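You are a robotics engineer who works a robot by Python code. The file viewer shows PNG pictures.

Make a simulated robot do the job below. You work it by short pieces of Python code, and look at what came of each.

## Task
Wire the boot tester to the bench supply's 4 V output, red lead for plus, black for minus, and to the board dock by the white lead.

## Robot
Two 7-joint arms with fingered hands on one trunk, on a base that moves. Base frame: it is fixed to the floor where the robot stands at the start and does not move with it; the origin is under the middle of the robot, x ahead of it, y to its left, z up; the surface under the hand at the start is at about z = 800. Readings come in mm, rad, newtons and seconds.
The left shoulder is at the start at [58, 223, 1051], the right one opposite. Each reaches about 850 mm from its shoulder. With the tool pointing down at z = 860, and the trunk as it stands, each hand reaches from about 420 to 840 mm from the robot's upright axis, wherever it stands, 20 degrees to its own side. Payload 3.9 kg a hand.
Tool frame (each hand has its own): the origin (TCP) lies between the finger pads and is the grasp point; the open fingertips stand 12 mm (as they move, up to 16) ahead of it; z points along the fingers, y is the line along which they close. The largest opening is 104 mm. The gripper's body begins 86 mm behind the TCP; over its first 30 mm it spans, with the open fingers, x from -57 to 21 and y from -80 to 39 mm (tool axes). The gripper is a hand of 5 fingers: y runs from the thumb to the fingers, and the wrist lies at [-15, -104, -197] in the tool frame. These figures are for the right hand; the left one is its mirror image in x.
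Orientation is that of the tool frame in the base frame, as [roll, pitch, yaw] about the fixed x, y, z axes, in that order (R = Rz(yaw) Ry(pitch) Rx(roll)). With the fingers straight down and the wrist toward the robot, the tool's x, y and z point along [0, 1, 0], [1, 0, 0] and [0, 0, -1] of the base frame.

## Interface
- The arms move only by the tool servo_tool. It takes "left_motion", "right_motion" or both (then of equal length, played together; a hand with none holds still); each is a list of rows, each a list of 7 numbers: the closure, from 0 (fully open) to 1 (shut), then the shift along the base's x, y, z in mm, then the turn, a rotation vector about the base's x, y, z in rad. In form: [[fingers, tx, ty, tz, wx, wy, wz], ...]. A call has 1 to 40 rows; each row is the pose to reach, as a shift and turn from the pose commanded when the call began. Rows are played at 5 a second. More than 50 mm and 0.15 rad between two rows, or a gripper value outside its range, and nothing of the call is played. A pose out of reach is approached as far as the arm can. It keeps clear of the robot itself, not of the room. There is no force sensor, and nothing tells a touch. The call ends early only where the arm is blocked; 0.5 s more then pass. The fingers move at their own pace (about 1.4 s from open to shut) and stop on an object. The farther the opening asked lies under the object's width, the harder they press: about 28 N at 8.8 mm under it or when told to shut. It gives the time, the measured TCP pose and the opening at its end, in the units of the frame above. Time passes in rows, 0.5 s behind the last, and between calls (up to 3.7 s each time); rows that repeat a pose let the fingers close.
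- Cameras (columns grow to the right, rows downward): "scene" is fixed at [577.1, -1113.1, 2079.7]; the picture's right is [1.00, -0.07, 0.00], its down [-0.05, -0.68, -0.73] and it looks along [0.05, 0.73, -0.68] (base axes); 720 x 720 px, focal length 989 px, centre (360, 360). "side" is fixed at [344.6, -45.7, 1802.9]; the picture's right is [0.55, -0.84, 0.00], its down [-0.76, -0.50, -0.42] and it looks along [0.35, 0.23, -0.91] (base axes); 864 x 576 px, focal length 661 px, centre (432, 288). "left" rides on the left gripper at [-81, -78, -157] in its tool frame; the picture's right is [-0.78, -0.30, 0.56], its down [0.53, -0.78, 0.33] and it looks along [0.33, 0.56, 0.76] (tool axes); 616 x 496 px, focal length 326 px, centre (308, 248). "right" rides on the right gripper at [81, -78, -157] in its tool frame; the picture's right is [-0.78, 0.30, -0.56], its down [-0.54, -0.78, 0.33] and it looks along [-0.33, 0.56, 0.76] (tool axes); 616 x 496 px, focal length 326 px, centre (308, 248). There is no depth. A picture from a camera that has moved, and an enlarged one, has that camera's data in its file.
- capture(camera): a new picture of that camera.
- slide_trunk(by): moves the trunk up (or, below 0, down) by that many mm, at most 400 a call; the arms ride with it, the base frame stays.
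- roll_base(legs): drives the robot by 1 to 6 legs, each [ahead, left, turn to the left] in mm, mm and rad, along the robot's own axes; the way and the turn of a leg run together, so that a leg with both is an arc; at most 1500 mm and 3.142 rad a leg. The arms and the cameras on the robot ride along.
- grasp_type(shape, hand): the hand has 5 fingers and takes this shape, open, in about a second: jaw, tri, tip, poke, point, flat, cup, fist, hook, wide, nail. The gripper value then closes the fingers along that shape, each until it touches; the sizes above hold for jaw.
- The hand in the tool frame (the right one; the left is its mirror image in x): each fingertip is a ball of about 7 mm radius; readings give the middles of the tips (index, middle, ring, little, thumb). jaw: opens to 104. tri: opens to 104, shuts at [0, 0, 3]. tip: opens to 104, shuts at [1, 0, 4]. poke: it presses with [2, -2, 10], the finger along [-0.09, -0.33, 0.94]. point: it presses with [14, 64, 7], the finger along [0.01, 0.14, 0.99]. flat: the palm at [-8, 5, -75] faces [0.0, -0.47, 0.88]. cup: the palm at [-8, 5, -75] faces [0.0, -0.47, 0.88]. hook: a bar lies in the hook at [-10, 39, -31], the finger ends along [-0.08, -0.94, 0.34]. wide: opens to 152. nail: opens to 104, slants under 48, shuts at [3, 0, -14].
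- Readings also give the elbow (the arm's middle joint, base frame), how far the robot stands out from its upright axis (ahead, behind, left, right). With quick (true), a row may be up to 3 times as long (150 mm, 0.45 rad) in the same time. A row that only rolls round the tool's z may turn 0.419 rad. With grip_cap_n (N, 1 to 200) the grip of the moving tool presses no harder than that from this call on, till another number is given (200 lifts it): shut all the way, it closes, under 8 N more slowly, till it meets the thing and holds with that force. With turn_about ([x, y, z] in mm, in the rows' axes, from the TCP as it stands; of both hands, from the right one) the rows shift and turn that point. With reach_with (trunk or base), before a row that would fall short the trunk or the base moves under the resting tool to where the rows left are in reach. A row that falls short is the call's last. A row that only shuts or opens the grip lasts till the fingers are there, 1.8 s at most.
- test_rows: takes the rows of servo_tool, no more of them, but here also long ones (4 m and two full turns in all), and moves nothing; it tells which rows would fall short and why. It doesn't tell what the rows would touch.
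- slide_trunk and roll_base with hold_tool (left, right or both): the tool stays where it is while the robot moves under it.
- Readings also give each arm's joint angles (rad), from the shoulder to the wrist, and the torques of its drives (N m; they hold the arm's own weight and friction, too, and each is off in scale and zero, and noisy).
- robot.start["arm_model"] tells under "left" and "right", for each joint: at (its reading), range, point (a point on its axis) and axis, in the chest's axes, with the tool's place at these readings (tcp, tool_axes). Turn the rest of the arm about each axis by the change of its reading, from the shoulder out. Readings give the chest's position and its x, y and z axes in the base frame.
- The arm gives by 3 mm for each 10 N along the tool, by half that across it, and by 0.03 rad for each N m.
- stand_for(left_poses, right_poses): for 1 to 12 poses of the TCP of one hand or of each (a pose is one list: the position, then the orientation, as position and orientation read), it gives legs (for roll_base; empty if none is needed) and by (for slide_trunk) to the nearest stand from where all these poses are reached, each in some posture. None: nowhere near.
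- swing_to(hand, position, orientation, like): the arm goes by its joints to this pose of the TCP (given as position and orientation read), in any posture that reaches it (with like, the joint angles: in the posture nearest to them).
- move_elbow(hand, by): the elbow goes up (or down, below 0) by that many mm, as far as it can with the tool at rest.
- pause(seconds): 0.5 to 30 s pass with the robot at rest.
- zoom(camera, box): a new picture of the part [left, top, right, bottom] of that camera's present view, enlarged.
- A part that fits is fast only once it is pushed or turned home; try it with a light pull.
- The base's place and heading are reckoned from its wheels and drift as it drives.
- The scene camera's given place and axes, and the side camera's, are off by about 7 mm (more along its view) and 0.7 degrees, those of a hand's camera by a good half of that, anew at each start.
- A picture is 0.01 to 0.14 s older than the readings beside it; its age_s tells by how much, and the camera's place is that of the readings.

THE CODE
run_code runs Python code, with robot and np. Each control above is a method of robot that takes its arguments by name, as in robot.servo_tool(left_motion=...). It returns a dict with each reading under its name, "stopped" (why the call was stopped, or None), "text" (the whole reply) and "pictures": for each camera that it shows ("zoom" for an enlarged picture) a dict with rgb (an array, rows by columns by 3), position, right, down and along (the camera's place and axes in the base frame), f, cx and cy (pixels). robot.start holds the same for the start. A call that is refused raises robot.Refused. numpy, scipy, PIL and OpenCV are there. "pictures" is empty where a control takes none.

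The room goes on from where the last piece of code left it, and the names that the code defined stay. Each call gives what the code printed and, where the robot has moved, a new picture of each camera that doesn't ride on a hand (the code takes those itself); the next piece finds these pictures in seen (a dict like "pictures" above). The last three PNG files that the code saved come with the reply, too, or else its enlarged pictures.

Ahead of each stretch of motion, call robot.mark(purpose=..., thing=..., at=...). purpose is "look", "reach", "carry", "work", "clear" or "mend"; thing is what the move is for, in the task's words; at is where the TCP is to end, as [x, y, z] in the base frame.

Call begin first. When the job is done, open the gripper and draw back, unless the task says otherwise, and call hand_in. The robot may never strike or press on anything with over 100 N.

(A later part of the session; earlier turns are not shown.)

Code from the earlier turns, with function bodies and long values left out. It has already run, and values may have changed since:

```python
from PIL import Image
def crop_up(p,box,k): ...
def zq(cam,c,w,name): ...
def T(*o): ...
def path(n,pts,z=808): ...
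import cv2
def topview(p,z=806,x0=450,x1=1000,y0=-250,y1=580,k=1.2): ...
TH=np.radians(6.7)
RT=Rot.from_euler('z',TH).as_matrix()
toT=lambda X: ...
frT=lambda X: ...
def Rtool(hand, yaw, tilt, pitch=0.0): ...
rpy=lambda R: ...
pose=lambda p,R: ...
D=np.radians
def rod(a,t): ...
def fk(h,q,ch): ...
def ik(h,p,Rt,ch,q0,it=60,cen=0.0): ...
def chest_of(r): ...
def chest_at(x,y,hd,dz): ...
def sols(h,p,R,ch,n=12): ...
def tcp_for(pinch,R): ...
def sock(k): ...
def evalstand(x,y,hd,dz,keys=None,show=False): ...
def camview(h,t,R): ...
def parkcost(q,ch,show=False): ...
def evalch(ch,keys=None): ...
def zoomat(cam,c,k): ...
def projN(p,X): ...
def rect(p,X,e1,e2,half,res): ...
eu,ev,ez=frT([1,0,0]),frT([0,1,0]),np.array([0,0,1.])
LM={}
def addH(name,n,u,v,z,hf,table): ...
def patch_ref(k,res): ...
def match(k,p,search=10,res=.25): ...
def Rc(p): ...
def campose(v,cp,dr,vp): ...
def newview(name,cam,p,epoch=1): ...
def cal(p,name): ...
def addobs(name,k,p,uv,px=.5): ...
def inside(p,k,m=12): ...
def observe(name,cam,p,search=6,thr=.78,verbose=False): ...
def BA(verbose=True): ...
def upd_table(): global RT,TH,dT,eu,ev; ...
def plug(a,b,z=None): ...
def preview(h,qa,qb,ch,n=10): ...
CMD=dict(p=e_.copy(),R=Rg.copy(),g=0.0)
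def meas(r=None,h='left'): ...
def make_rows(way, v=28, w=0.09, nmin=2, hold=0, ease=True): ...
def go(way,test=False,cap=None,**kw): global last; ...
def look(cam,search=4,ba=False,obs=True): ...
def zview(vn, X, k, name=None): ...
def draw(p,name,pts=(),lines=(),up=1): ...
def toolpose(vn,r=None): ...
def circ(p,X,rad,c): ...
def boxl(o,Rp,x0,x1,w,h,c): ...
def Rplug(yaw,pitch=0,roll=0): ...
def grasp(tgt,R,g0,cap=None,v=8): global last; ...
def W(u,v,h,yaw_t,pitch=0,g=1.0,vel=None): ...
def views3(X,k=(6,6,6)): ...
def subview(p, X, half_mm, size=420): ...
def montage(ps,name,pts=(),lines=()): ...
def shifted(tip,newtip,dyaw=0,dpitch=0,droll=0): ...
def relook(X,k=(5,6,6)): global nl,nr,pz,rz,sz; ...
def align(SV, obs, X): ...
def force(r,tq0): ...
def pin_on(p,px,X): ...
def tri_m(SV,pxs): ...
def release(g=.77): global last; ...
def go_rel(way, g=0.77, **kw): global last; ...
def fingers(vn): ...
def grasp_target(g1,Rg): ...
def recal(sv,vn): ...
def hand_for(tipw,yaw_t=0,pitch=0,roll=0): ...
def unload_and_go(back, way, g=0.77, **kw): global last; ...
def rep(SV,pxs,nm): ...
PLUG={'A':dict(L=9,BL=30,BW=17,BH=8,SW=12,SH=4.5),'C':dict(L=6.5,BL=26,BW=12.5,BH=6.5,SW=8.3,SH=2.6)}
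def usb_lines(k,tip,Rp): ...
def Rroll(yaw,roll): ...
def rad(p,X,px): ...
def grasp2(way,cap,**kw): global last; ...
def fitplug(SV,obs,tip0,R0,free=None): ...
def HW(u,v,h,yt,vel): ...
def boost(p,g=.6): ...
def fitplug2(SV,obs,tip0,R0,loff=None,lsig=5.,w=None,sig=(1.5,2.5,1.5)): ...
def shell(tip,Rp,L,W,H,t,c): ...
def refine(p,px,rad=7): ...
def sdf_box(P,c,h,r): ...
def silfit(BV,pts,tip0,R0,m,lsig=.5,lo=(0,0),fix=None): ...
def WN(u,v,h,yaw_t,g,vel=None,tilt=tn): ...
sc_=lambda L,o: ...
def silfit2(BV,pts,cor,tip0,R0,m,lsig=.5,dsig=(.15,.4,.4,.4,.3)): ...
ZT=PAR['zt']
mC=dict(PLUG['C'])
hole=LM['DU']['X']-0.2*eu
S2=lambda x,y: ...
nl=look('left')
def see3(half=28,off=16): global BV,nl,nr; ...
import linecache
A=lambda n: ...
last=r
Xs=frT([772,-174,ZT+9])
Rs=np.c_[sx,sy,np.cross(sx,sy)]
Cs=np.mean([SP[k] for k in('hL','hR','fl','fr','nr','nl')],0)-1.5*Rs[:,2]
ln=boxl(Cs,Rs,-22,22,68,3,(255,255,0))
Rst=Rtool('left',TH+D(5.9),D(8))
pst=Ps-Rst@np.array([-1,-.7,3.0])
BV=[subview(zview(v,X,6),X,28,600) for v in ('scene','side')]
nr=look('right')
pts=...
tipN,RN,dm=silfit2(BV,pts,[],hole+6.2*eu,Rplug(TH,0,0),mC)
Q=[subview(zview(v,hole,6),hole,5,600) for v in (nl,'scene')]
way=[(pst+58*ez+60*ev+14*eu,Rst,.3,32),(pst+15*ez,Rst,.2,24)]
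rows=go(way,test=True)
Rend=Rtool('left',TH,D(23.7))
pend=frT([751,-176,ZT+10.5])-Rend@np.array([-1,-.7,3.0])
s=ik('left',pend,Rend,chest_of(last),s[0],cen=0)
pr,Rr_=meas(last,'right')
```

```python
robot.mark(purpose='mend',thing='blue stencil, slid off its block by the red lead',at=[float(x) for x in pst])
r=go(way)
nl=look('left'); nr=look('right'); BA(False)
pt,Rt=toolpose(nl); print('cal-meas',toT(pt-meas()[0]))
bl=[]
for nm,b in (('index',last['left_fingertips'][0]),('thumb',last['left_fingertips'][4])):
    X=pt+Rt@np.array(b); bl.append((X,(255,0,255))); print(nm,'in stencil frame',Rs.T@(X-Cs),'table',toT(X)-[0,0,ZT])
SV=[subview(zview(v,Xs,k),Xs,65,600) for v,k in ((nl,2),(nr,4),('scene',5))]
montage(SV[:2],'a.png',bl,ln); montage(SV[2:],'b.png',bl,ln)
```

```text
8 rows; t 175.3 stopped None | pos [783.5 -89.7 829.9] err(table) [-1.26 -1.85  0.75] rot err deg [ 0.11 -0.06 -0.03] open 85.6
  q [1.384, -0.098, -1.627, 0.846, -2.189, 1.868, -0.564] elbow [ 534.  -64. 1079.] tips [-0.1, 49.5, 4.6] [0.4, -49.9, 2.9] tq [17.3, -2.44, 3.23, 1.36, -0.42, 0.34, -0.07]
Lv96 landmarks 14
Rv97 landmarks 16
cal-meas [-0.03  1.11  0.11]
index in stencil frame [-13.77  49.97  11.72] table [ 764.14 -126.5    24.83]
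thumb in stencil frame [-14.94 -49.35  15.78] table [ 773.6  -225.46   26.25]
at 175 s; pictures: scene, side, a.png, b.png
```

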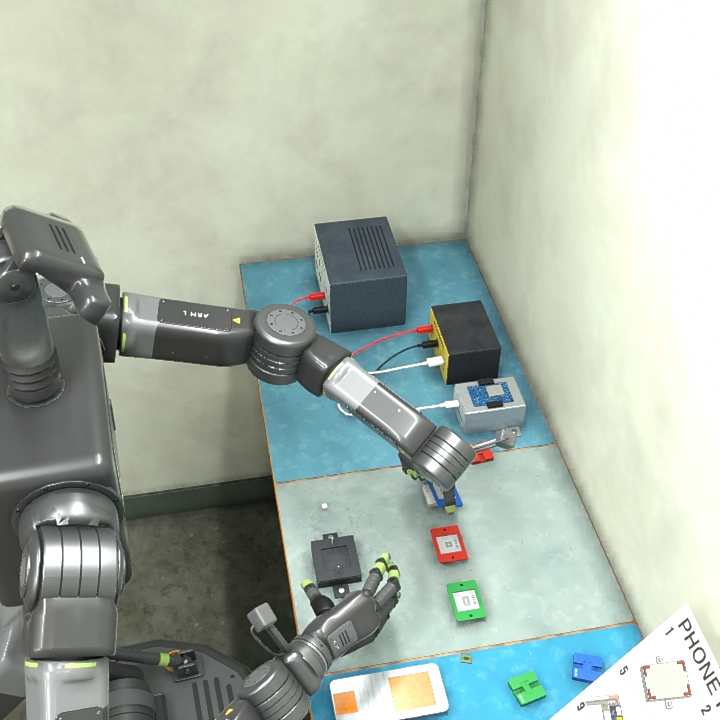

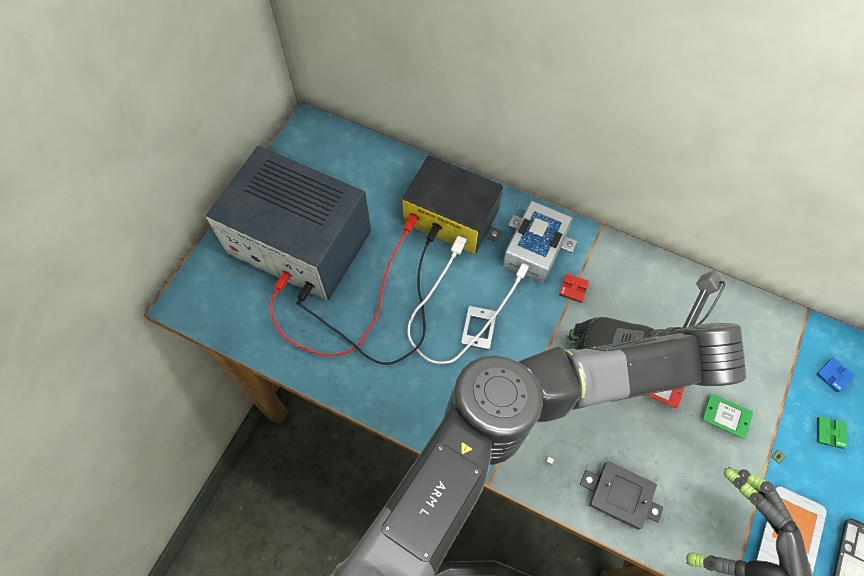

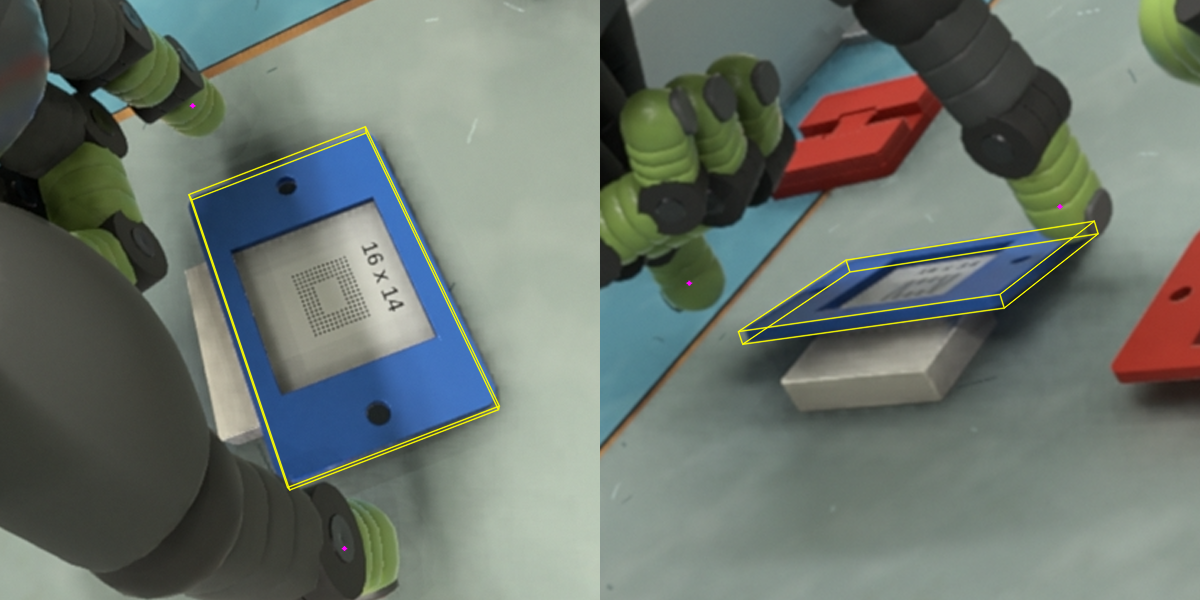

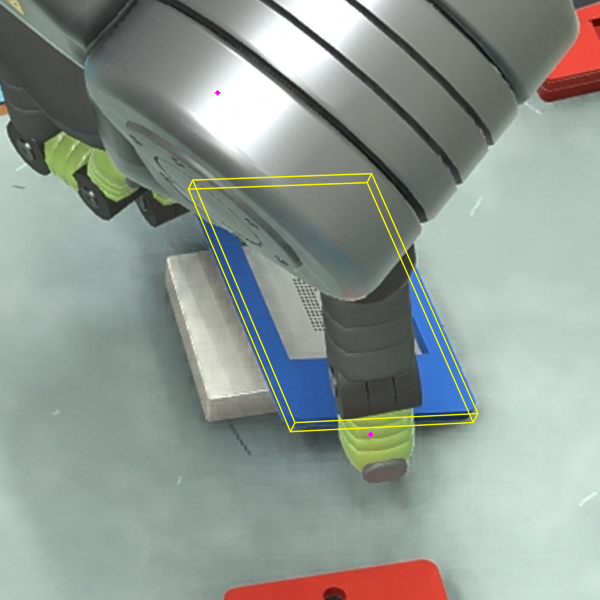

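```python
mid=(bl[0][0]+bl[1][0])/2-(pt-meas()[0])
p,R=shifted(mid,mid-14.8*ez+1.5*eu,0,0,2.5)
grasp2([(p,R,.27,7)],6)
nl=look('left'); nr=look('right'); BA(False)
pt,Rt=toolpose(nl)
bl=[]
for nm,b in (('index',last['left_fingertips'][0]),('thumb',last['left_fingertips'][4])):
    X=pt+Rt@np.array(b); bl.append((X,(255,0,255))); print(nm,'in stencil frame',Rs.T@(X-Cs),'table',toT(X)-[0,0,ZT])
SV=[subview(zview(v,Xs,k),Xs,65,600) for v,k in ((nl,2),(nr,4),('scene',5))]
montage(SV[:2],'a.png',bl,ln); montage(SV[2:],'b.png',bl,ln)
```

```text
7 rows; t 178.2 None pos [785.1 -88.3 814.3] err [-0.95 -0.58 -0.05] open 62.8 tips [0.2, 37.4, 3.3] [-0.6, -38.8, 3.3] tq [17.54, -2.58, 2.95, 1.47, -0.45, 0.43, -0.13]
Lv98 landmarks 12
Rv99 landmarks 17
index in stencil frame [-8.34 36.93 -0.43] table [ 767.27 -138.93   11.3 ]
thumb in stencil frame [ -6.85 -39.26  -0.89] table [ 775.85 -214.59    8.31]
at 178 s; pictures: scene, side, a.png, b.png
```

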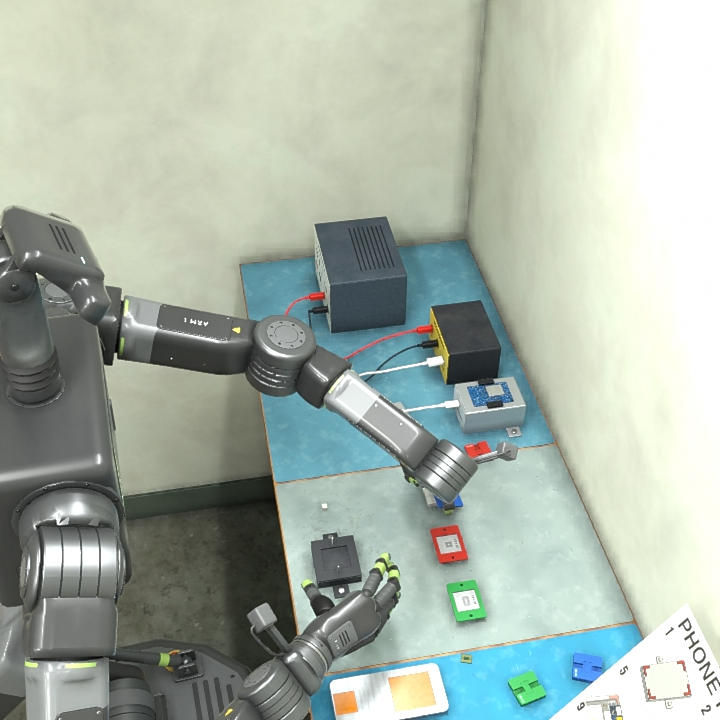

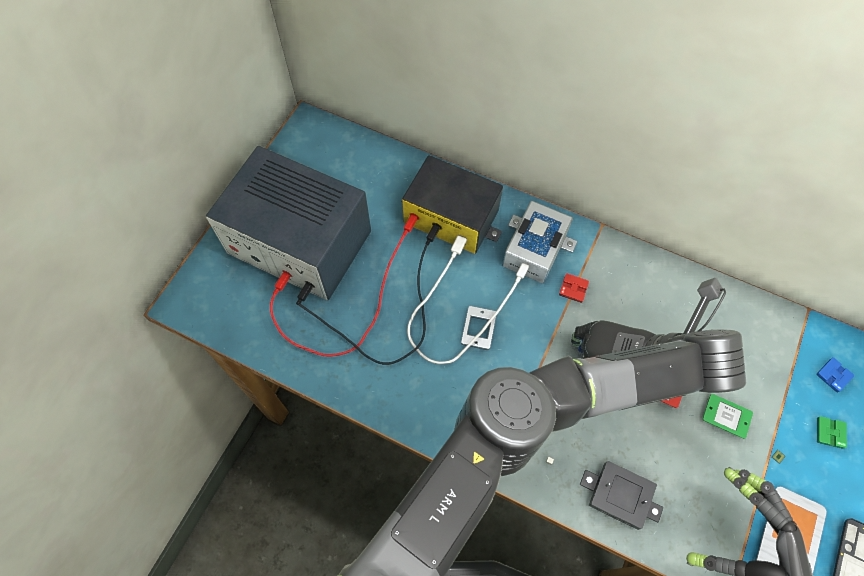

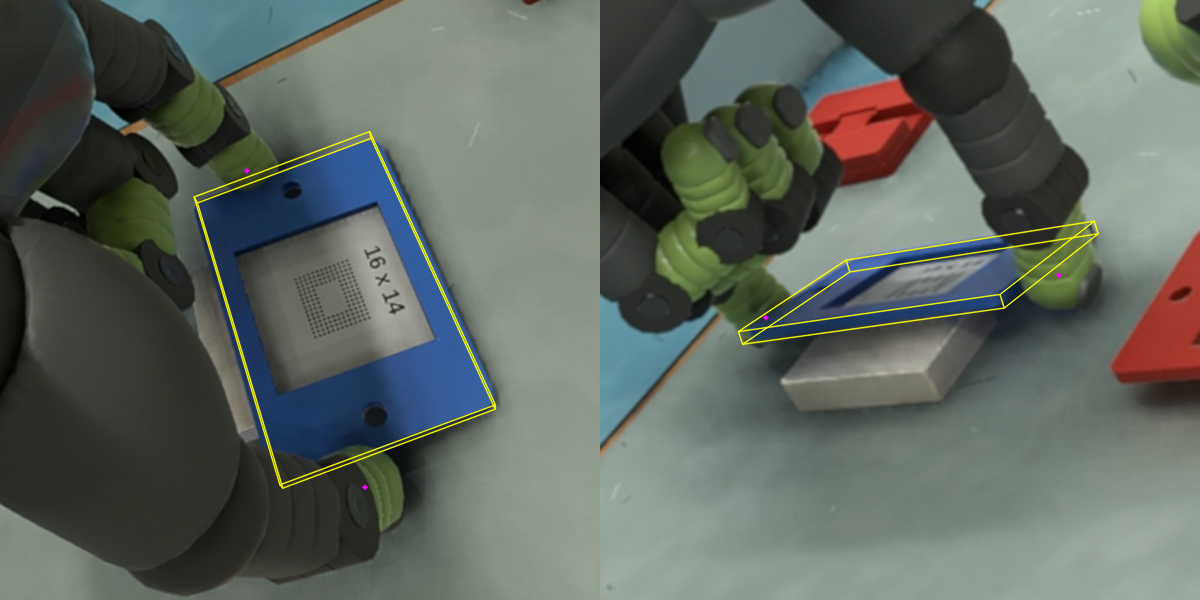

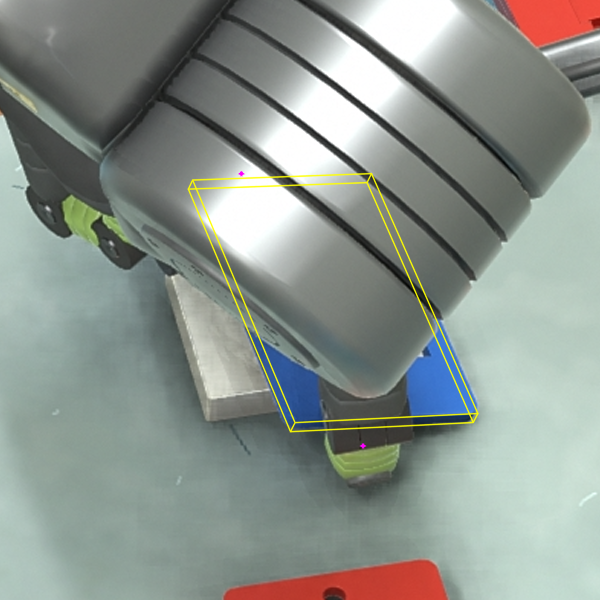

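```python
T=lambda u,v,h:frT([u,v,ZT+h])
w1=shifted(Cs,Cs+6.5*ez-2*eu,-2,6.5,-.7); w2=shifted(Cs,T(763.5,-175.6,15.5),-5.9,15.7,-1.7); w3=shifted(Cs,T(759,-175.8,9.6),-5.9,15.7,-1.7)
way=[(*w1,1.0,5),(*w2,1.0,8),(*w3,1.0,3)]
go(way,test=True,w=.06)
robot.mark(purpose='mend',thing='blue stencil back onto its block',at=[float(x) for x in w3[0]])
r=go(way,w=.06)
nl=look('left'); nr=look('right'); BA(False)
Ct=T(759,-175.8,10); ln2=boxl(Ct,RT,-22,22,66,3,(255,255,0))
SV=[subview(zview(v,Ct,k),Ct,65,600) for v,k in ((nl,2),(nr,4),('scene',5))]
montage(SV[:2],'a.png',(),ln2); montage(SV[2:],'b.png',(),ln2)
```

```text
9 rows: every row is in reach
left fingertips at the last pose, as now bent (base frame): [[762.0, -52.0, 809.0], [735.0, -96.0, 860.0], [718.0, -102.0, 860.0], [706.0, -104.0, 861.0], [771.0, -129.0, 811.0]]
9 rows; t 180.2 stopped None | pos [764.8 -89.8 813.4] err(table) [-0.35  0.11  0.37] rot err deg [ 0.08 -0.13 -0.09] open 62.9
  q [1.384, 0.059, -1.782, 1.292, -2.3, 1.787, -0.209] elbow [ 534.  -13. 1076.] tips [0.2, 37.4, 3.3] [-0.6, -38.8, 3.3] tq [15.95, -2.46, 4.54, 1.23, -0.5, 0.39, -0.18]
Lv100 landmarks 19
Rv101 landmarks 16
at 180 s; pictures: scene, side, a.png, b.png
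```

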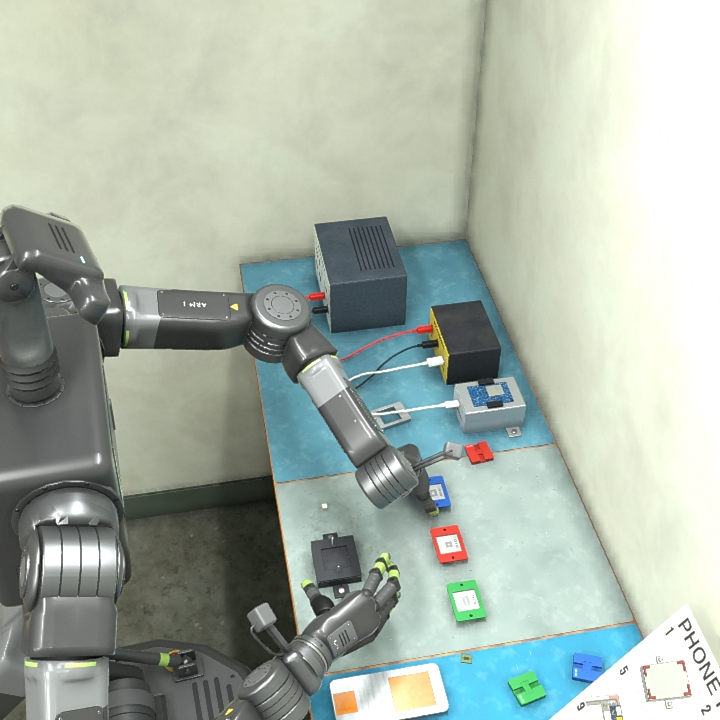

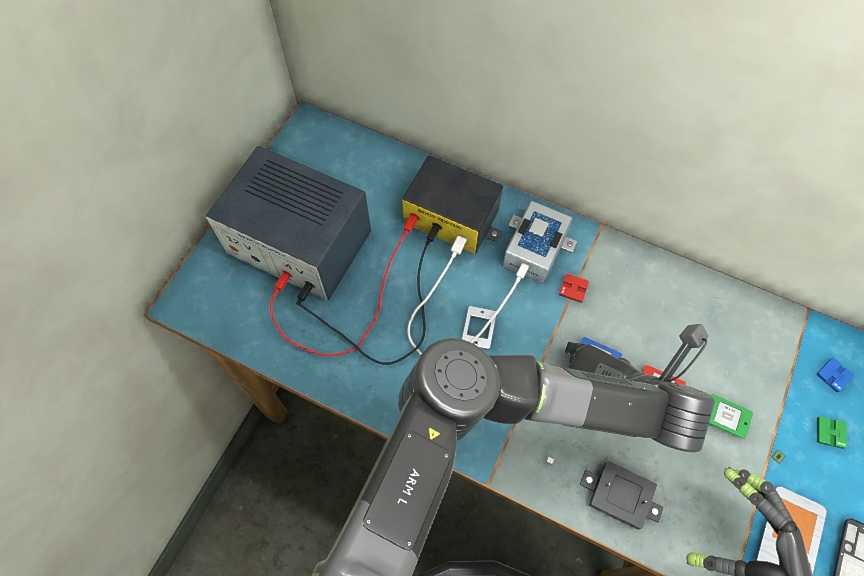

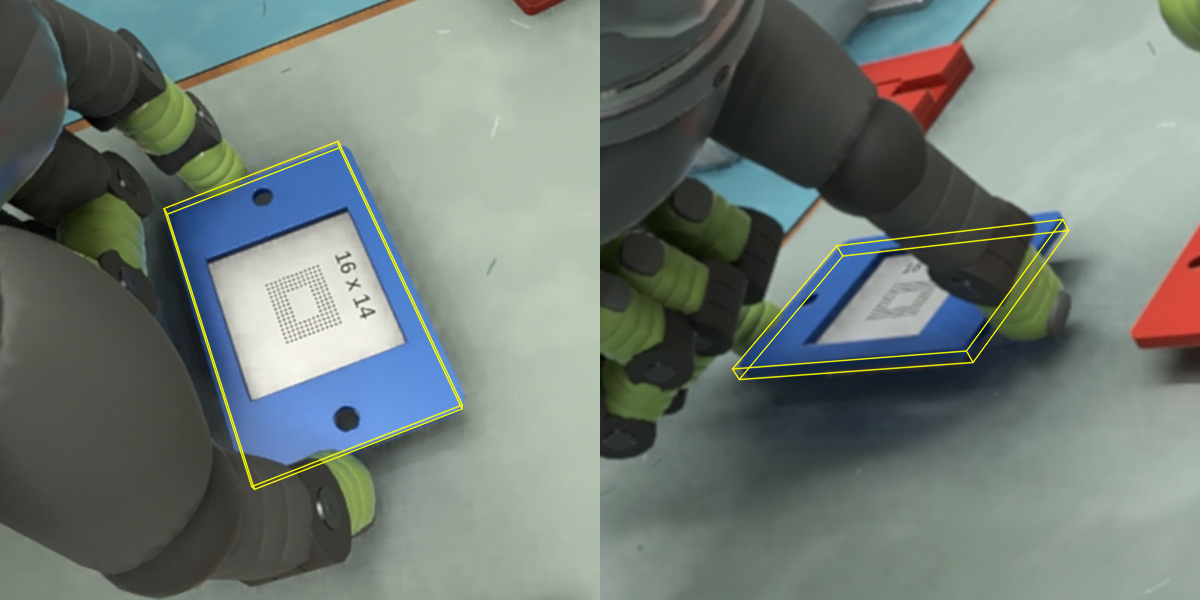

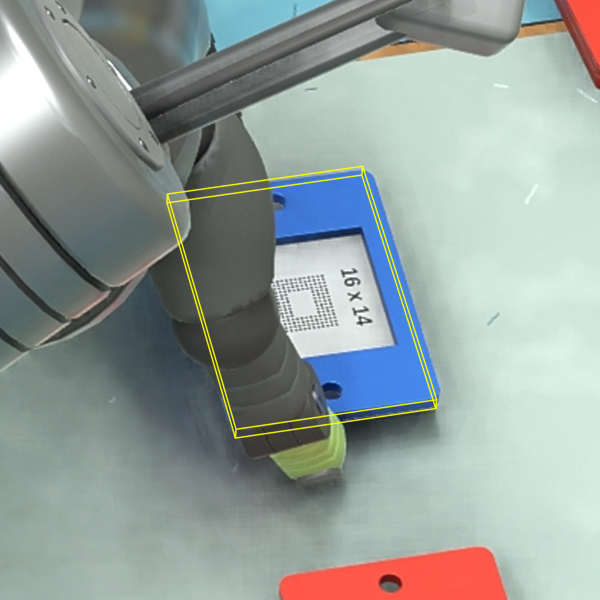

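```python
p0,R0_=CMD['p'].copy(),CMD['R'].copy()
pe=T(690,-130,140); Re=Rtool('left',TH,D(16))
g_open=.2
rows=[[g_open,0,0,0,0,0,0]]
CMD['g']=g_open
rows+=make_rows([(p0+20*ez-3*eu,R0_,.12,12),(p0+70*ez-22*eu+12*ev,Re,0.0,28),(pe,Re,0.0,32)])
rows=[[float(x) for x in r_] for r_ in rows]
t=robot.test_rows(left_motion=rows)['text']; print(t[:400])
if 'every row is in reach' in t:
    robot.mark(purpose='clear',thing='blue stencil; hands clear of the leads',at=[float(x) for x in pe])
    r=robot.servo_tool(left_motion=rows); last=r; CMD.update(p=pe,R=Re,g=0.0); print(r['t'],r['stopped'],r['left_position'],r['left_opening'])
    nl=look('left'); nr=look('right'); BA(False)
    SV=[subview(zview(v,Ct,k),Ct,65,500) for v,k in ((nl,3),(nr,4),('scene',5))]
    montage(SV,'a.png',(),ln2)
```

```text
every row is in reach
left fingertips at the last pose, as now bent (base frame): [[697.0, -14.0, 937.0], [676.0, -57.0, 994.0], [659.0, -61.0, 996.0], [646.0, -64.0, 999.0], [705.0, -91.0, 938.0]]
183.5 None [699.5, -52.8, 941.2] 100.1
Lv102 landmarks 15
Rv103 landmarks 17
at 183 s; pictures: scene, side, a.png
```

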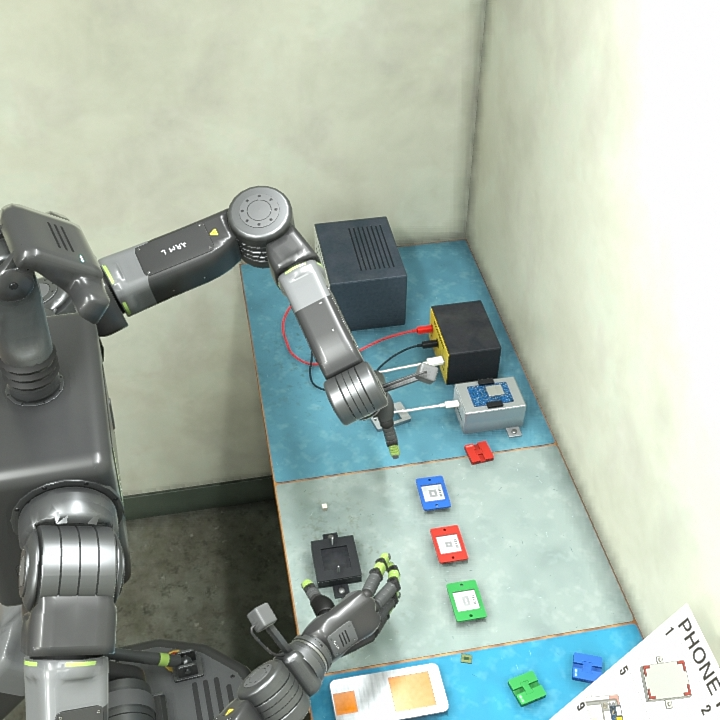

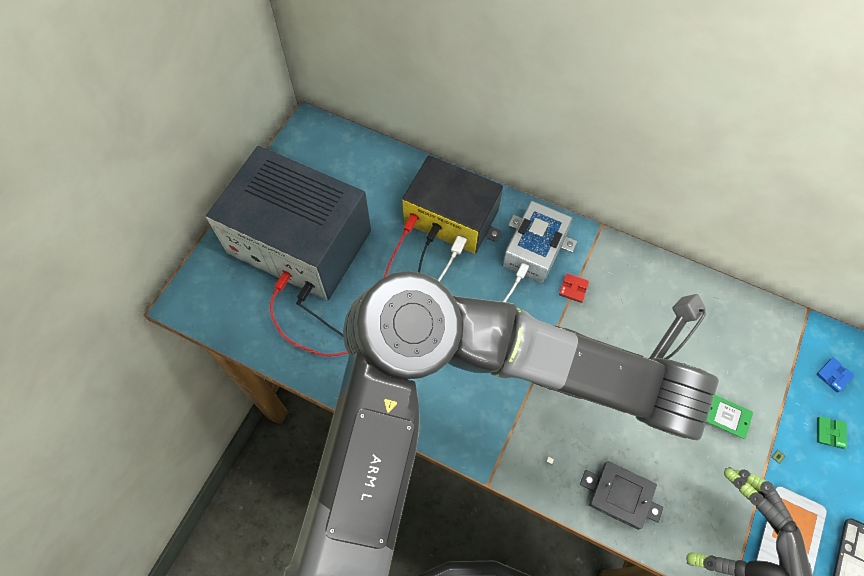

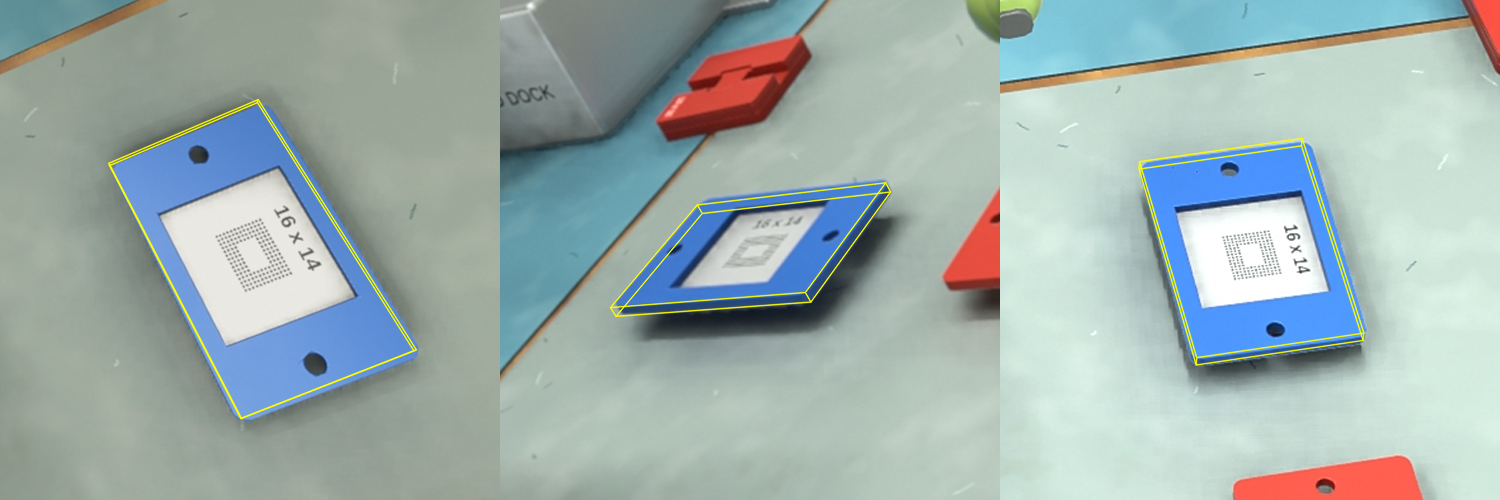

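```python
keys=['S+','S-','T+','T-','TU','DU']
print([k for k in LM][:12])
Xsup=(LM['S+']['X']+LM['S-']['X'])/2; Xt=LM['T-']['X']
row1=[subview(zview('side',Xsup+35*ev-10*eu,4),Xsup+35*ev-10*eu,85,520),subview(zview('side',Xt-10*eu,4),Xt-10*eu,75,520),subview(zview('side',hole-10*eu,6),hole-10*eu,45,520)]
row2=[subview(zview(nr,Xsup+35*ev-10*eu,4),Xsup+35*ev-10*eu,85,520),subview(zview(nr,Xt-10*eu,5),Xt-10*eu,75,520),subview(zview(nr,hole-10*eu,6),hole-10*eu,45,520)]
Image.fromarray(np.vstack([np.hstack([q['rgb'] for q in r_]) for r_ in (row1,row2)])).save('a.png')
rowa=[subview(zview('scene',LM[k]['X']-5*eu,6),LM[k]['X']-5*eu,18,260) for k in keys]
rowb=[subview(zview('side',LM[k]['X']-5*eu,6),LM[k]['X']-5*eu,18,260) for k in keys]
Image.fromarray(np.vstack([np.hstack([q['rgb'] for q in r_]) for r_ in (rowa,rowb)])).save('b.png')
s0=robot.start['pictures']; s1=robot.capture(camera='scene')['pictures']['scene']
a=np.asarray(s0['scene']['rgb']).astype(np.uint8)[200:720,220:660]; b=np.asarray(s1['rgb']).astype(np.uint8)[200:720,220:660]
Image.fromarray(cv2.resize(np.hstack([a,b]),None,fx=1.7,fy=1.7,interpolation=cv2.INTER_CUBIC)).save('c.png')
```

```text
['T+', 'T-', 'TU', 'DU', 'S+', 'S-', '12-', 'pcb', 'Fh', 'Fh2', 'm0', 'm1']
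at 183 s; pictures: a.png, b.png, c.png
```

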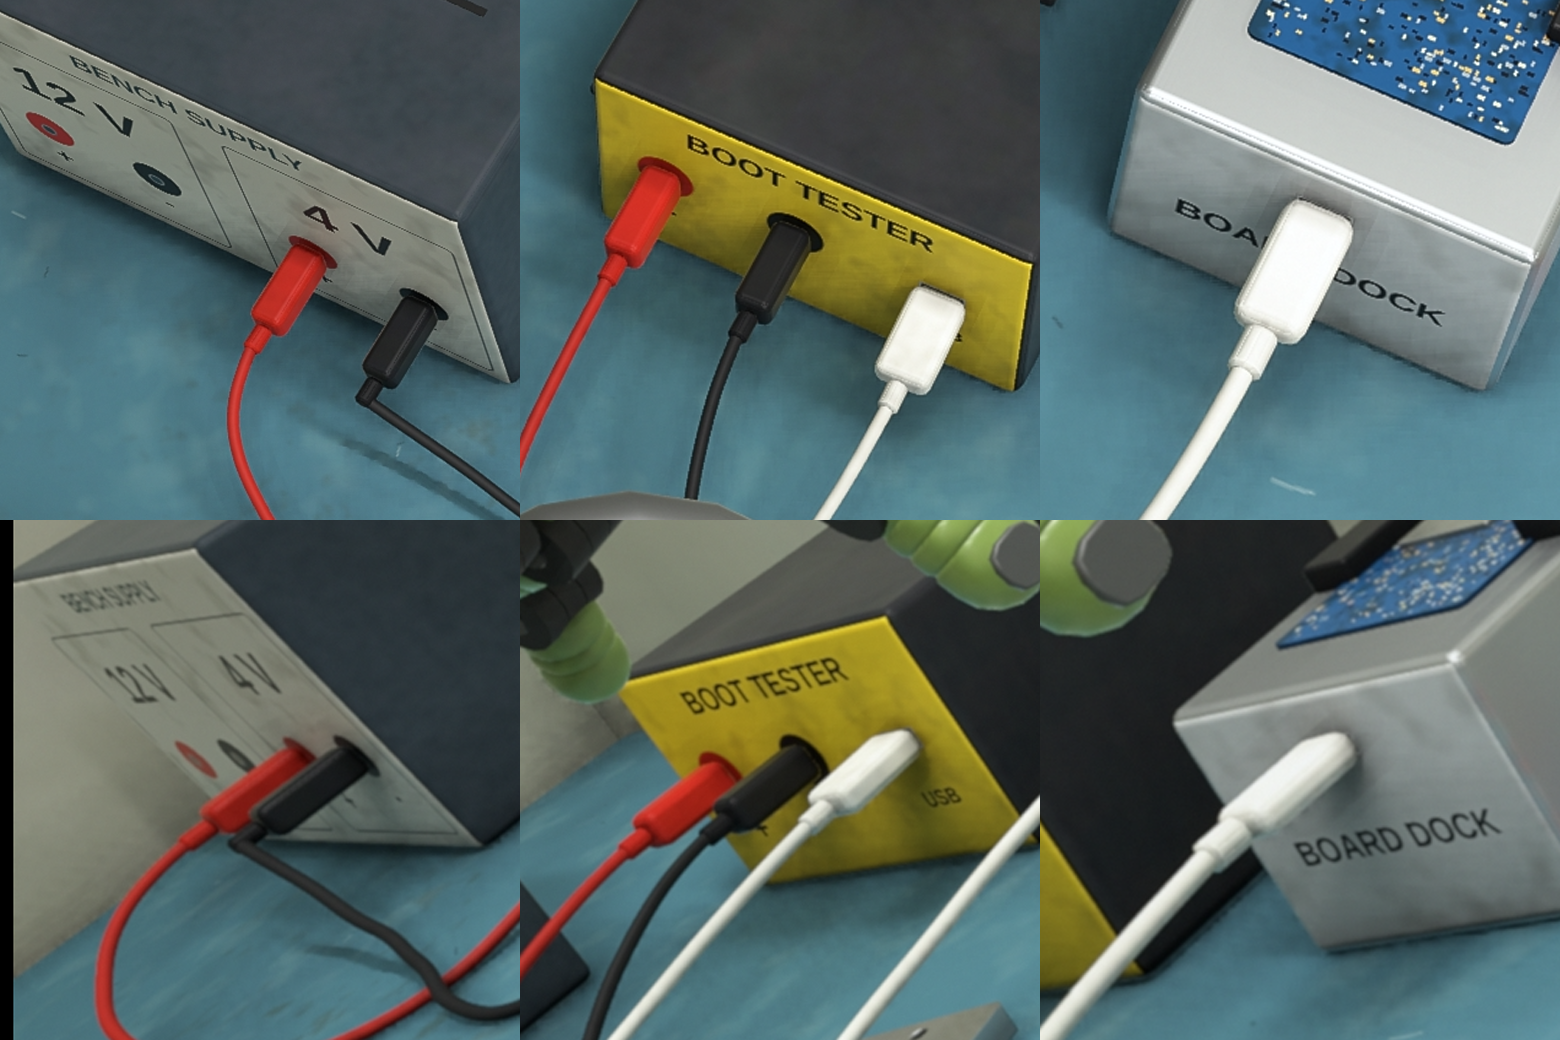

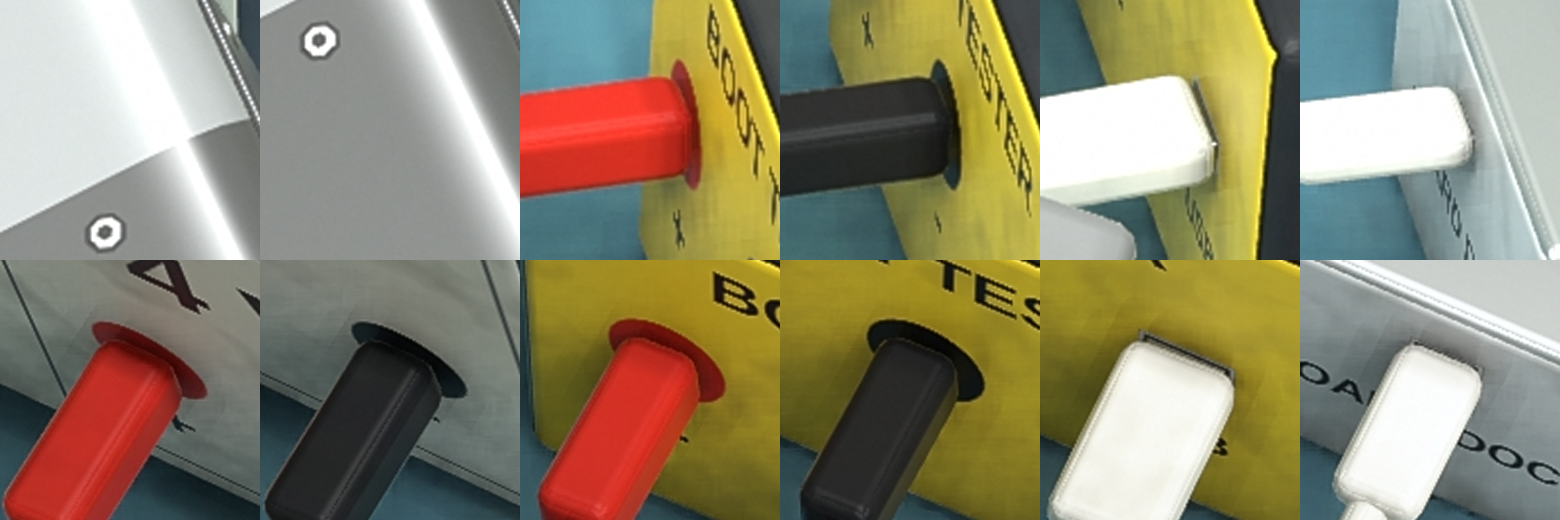

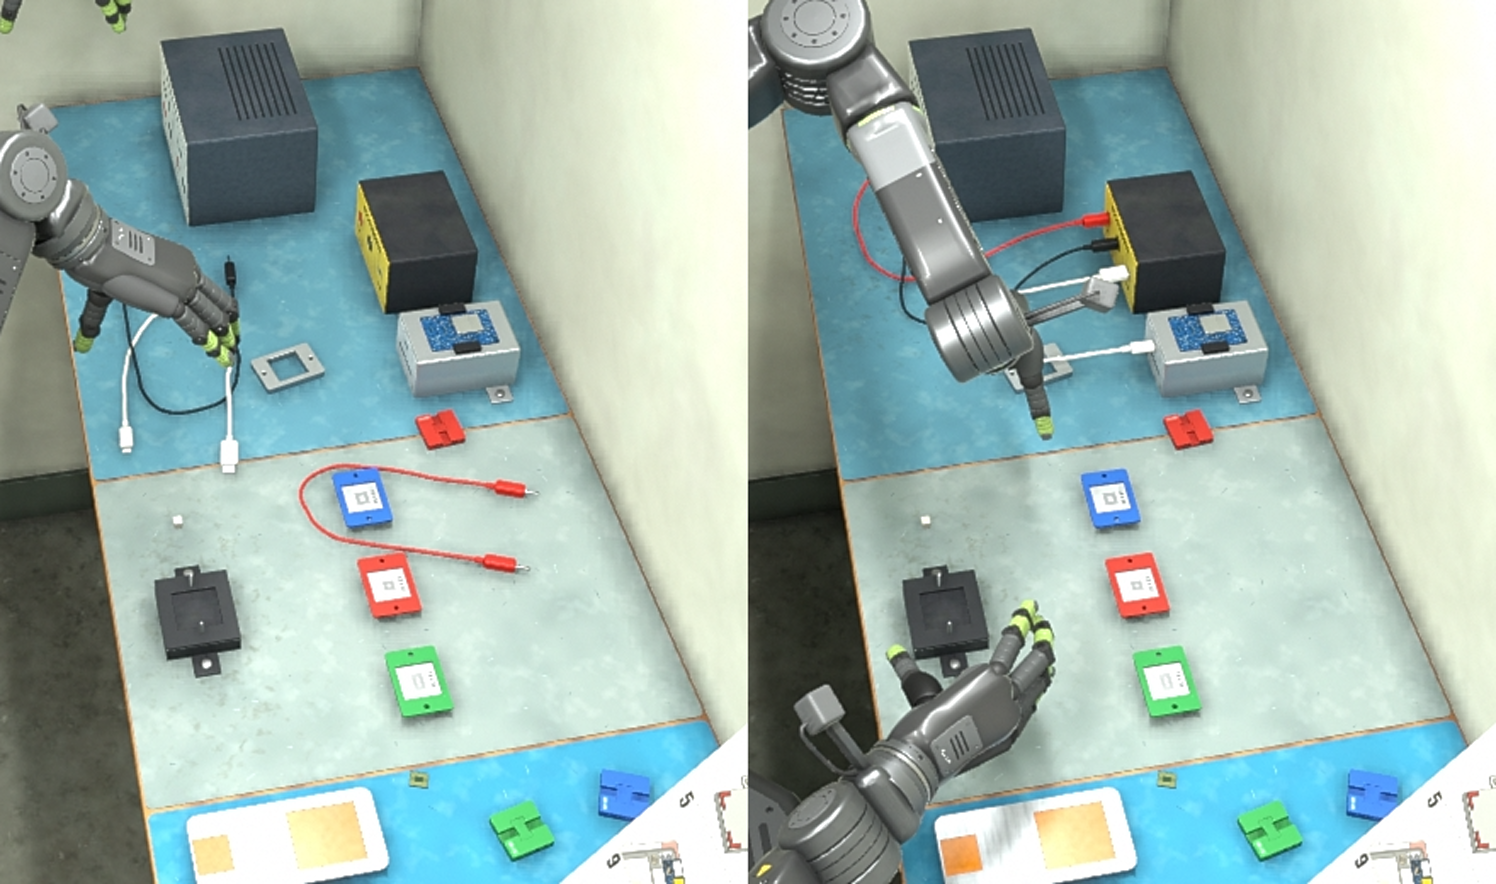

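```python
tu=LM['TU']['X']
Q=[subview(zview(v,tu,6),tu,12,500) for v in ('scene','side',nl)]
pp=[(tu-6*ev+2.25*ez,(255,0,0)),(tu-6*ev+2.25*ez-1*eu,(0,0,255)),(tu+6*ev+2.25*ez,(255,0,0)),(tu+6*ev+2.25*ez-1*eu,(0,0,255))]
montage(Q,'a.png',pp)
Q2=[subview(zview(v,tu-18*eu,6),tu-18*eu,28,500) for v in ('scene','side',nr)]
montage(Q2,'b.png',lines=usb_lines('A',tu+9*eu,RT))
Xf=T(725,10,4)
q0=cal(dict(robot.start['pictures']['side']),'side'); 
fr=[subview(cal(dict(robot.start['pictures']['scene']),'scene'),Xf,55,500),subview(zview(nl,Xf,3),Xf,55,500),subview(zview(nr,Xf,4),Xf,55,500)]
montage(fr,'c.png',[(LM['Fh']['X'],(255,0,0)),(LM['Fh2']['X'],(255,0,0))])
print(PLUG['A'],toT(LM['Fh']['X']),toT(LM['Fh2']['X']))
```

```text
{'L': 9, 'BL': 30, 'BW': 17, 'BH': 8, 'SW': 12, 'SH': 4.5} [750.53  18.21 808.56] [698.01   5.22 808.6 ]
at 183 s; pictures: a.png, b.png, c.png
```

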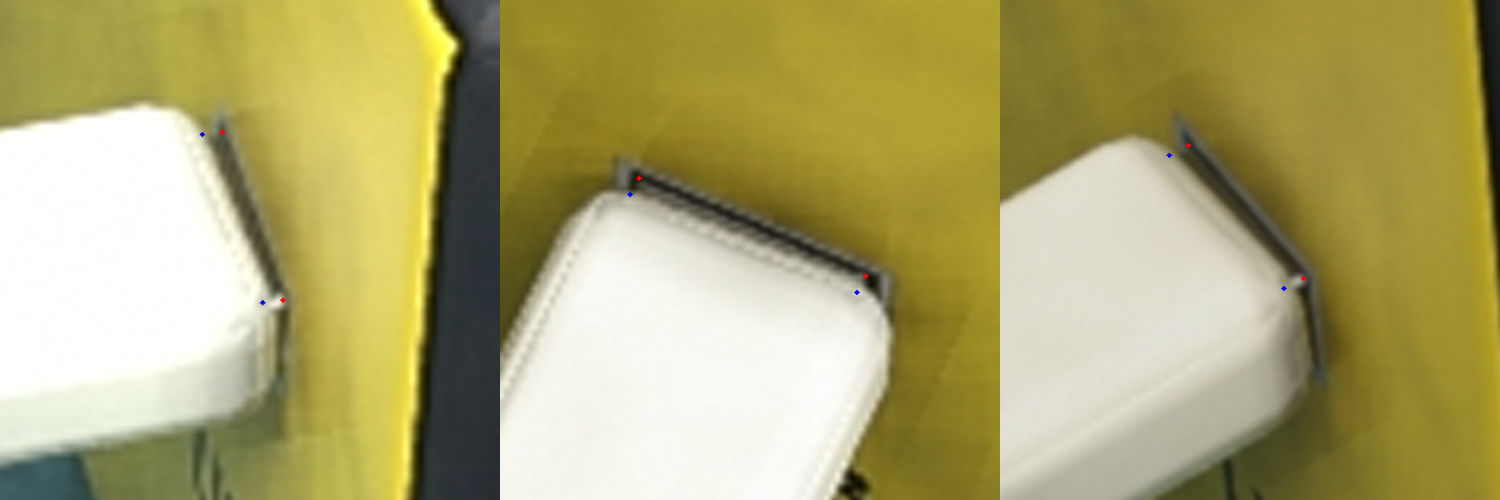

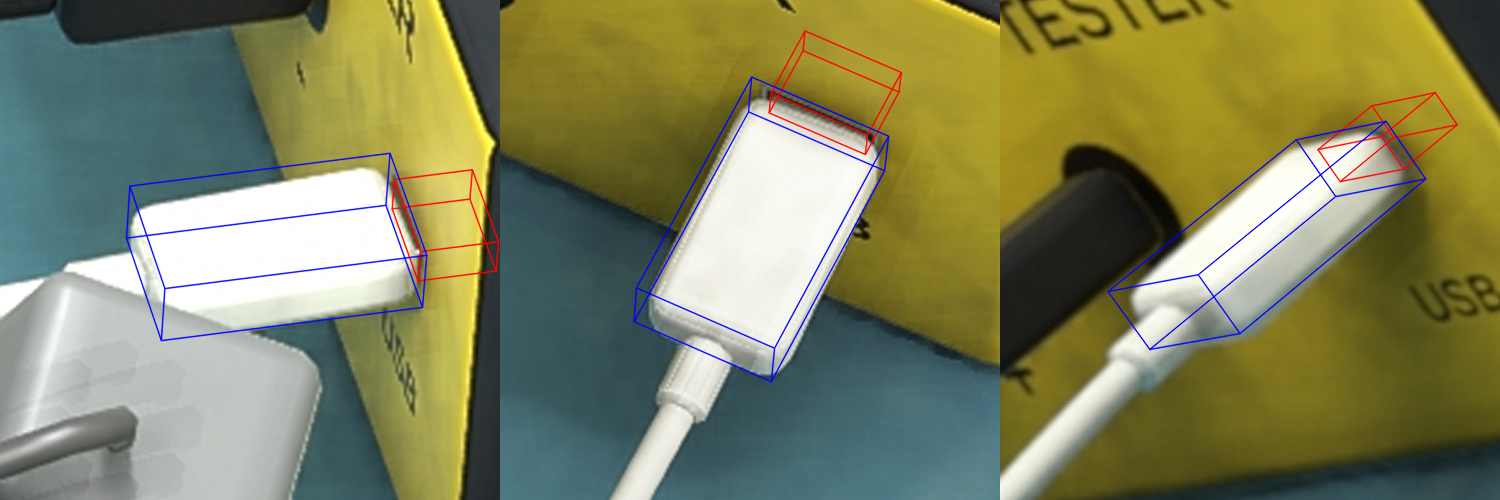

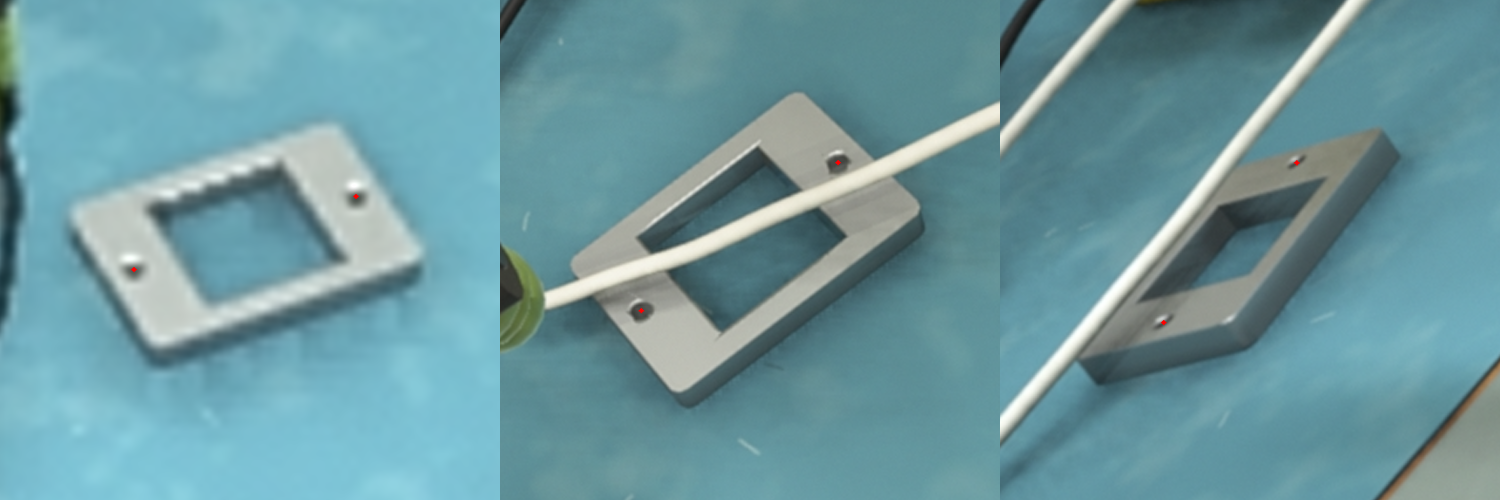

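```python
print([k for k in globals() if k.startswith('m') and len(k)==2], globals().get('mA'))
BVa=[subview(zview(v,tu-18*eu,6),tu-18*eu,28,600) for v in (nl,nr,'scene','side')]
montage(BVa[:2],'a.png'); montage(BVa[2:],'b.png')
import glob
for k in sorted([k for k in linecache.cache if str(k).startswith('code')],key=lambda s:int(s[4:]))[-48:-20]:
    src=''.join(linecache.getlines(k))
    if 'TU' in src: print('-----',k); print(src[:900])
```

```text
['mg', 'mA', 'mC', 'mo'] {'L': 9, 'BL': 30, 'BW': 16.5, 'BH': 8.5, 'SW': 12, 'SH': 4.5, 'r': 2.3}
at 183 s; pictures: a.png, b.png
```

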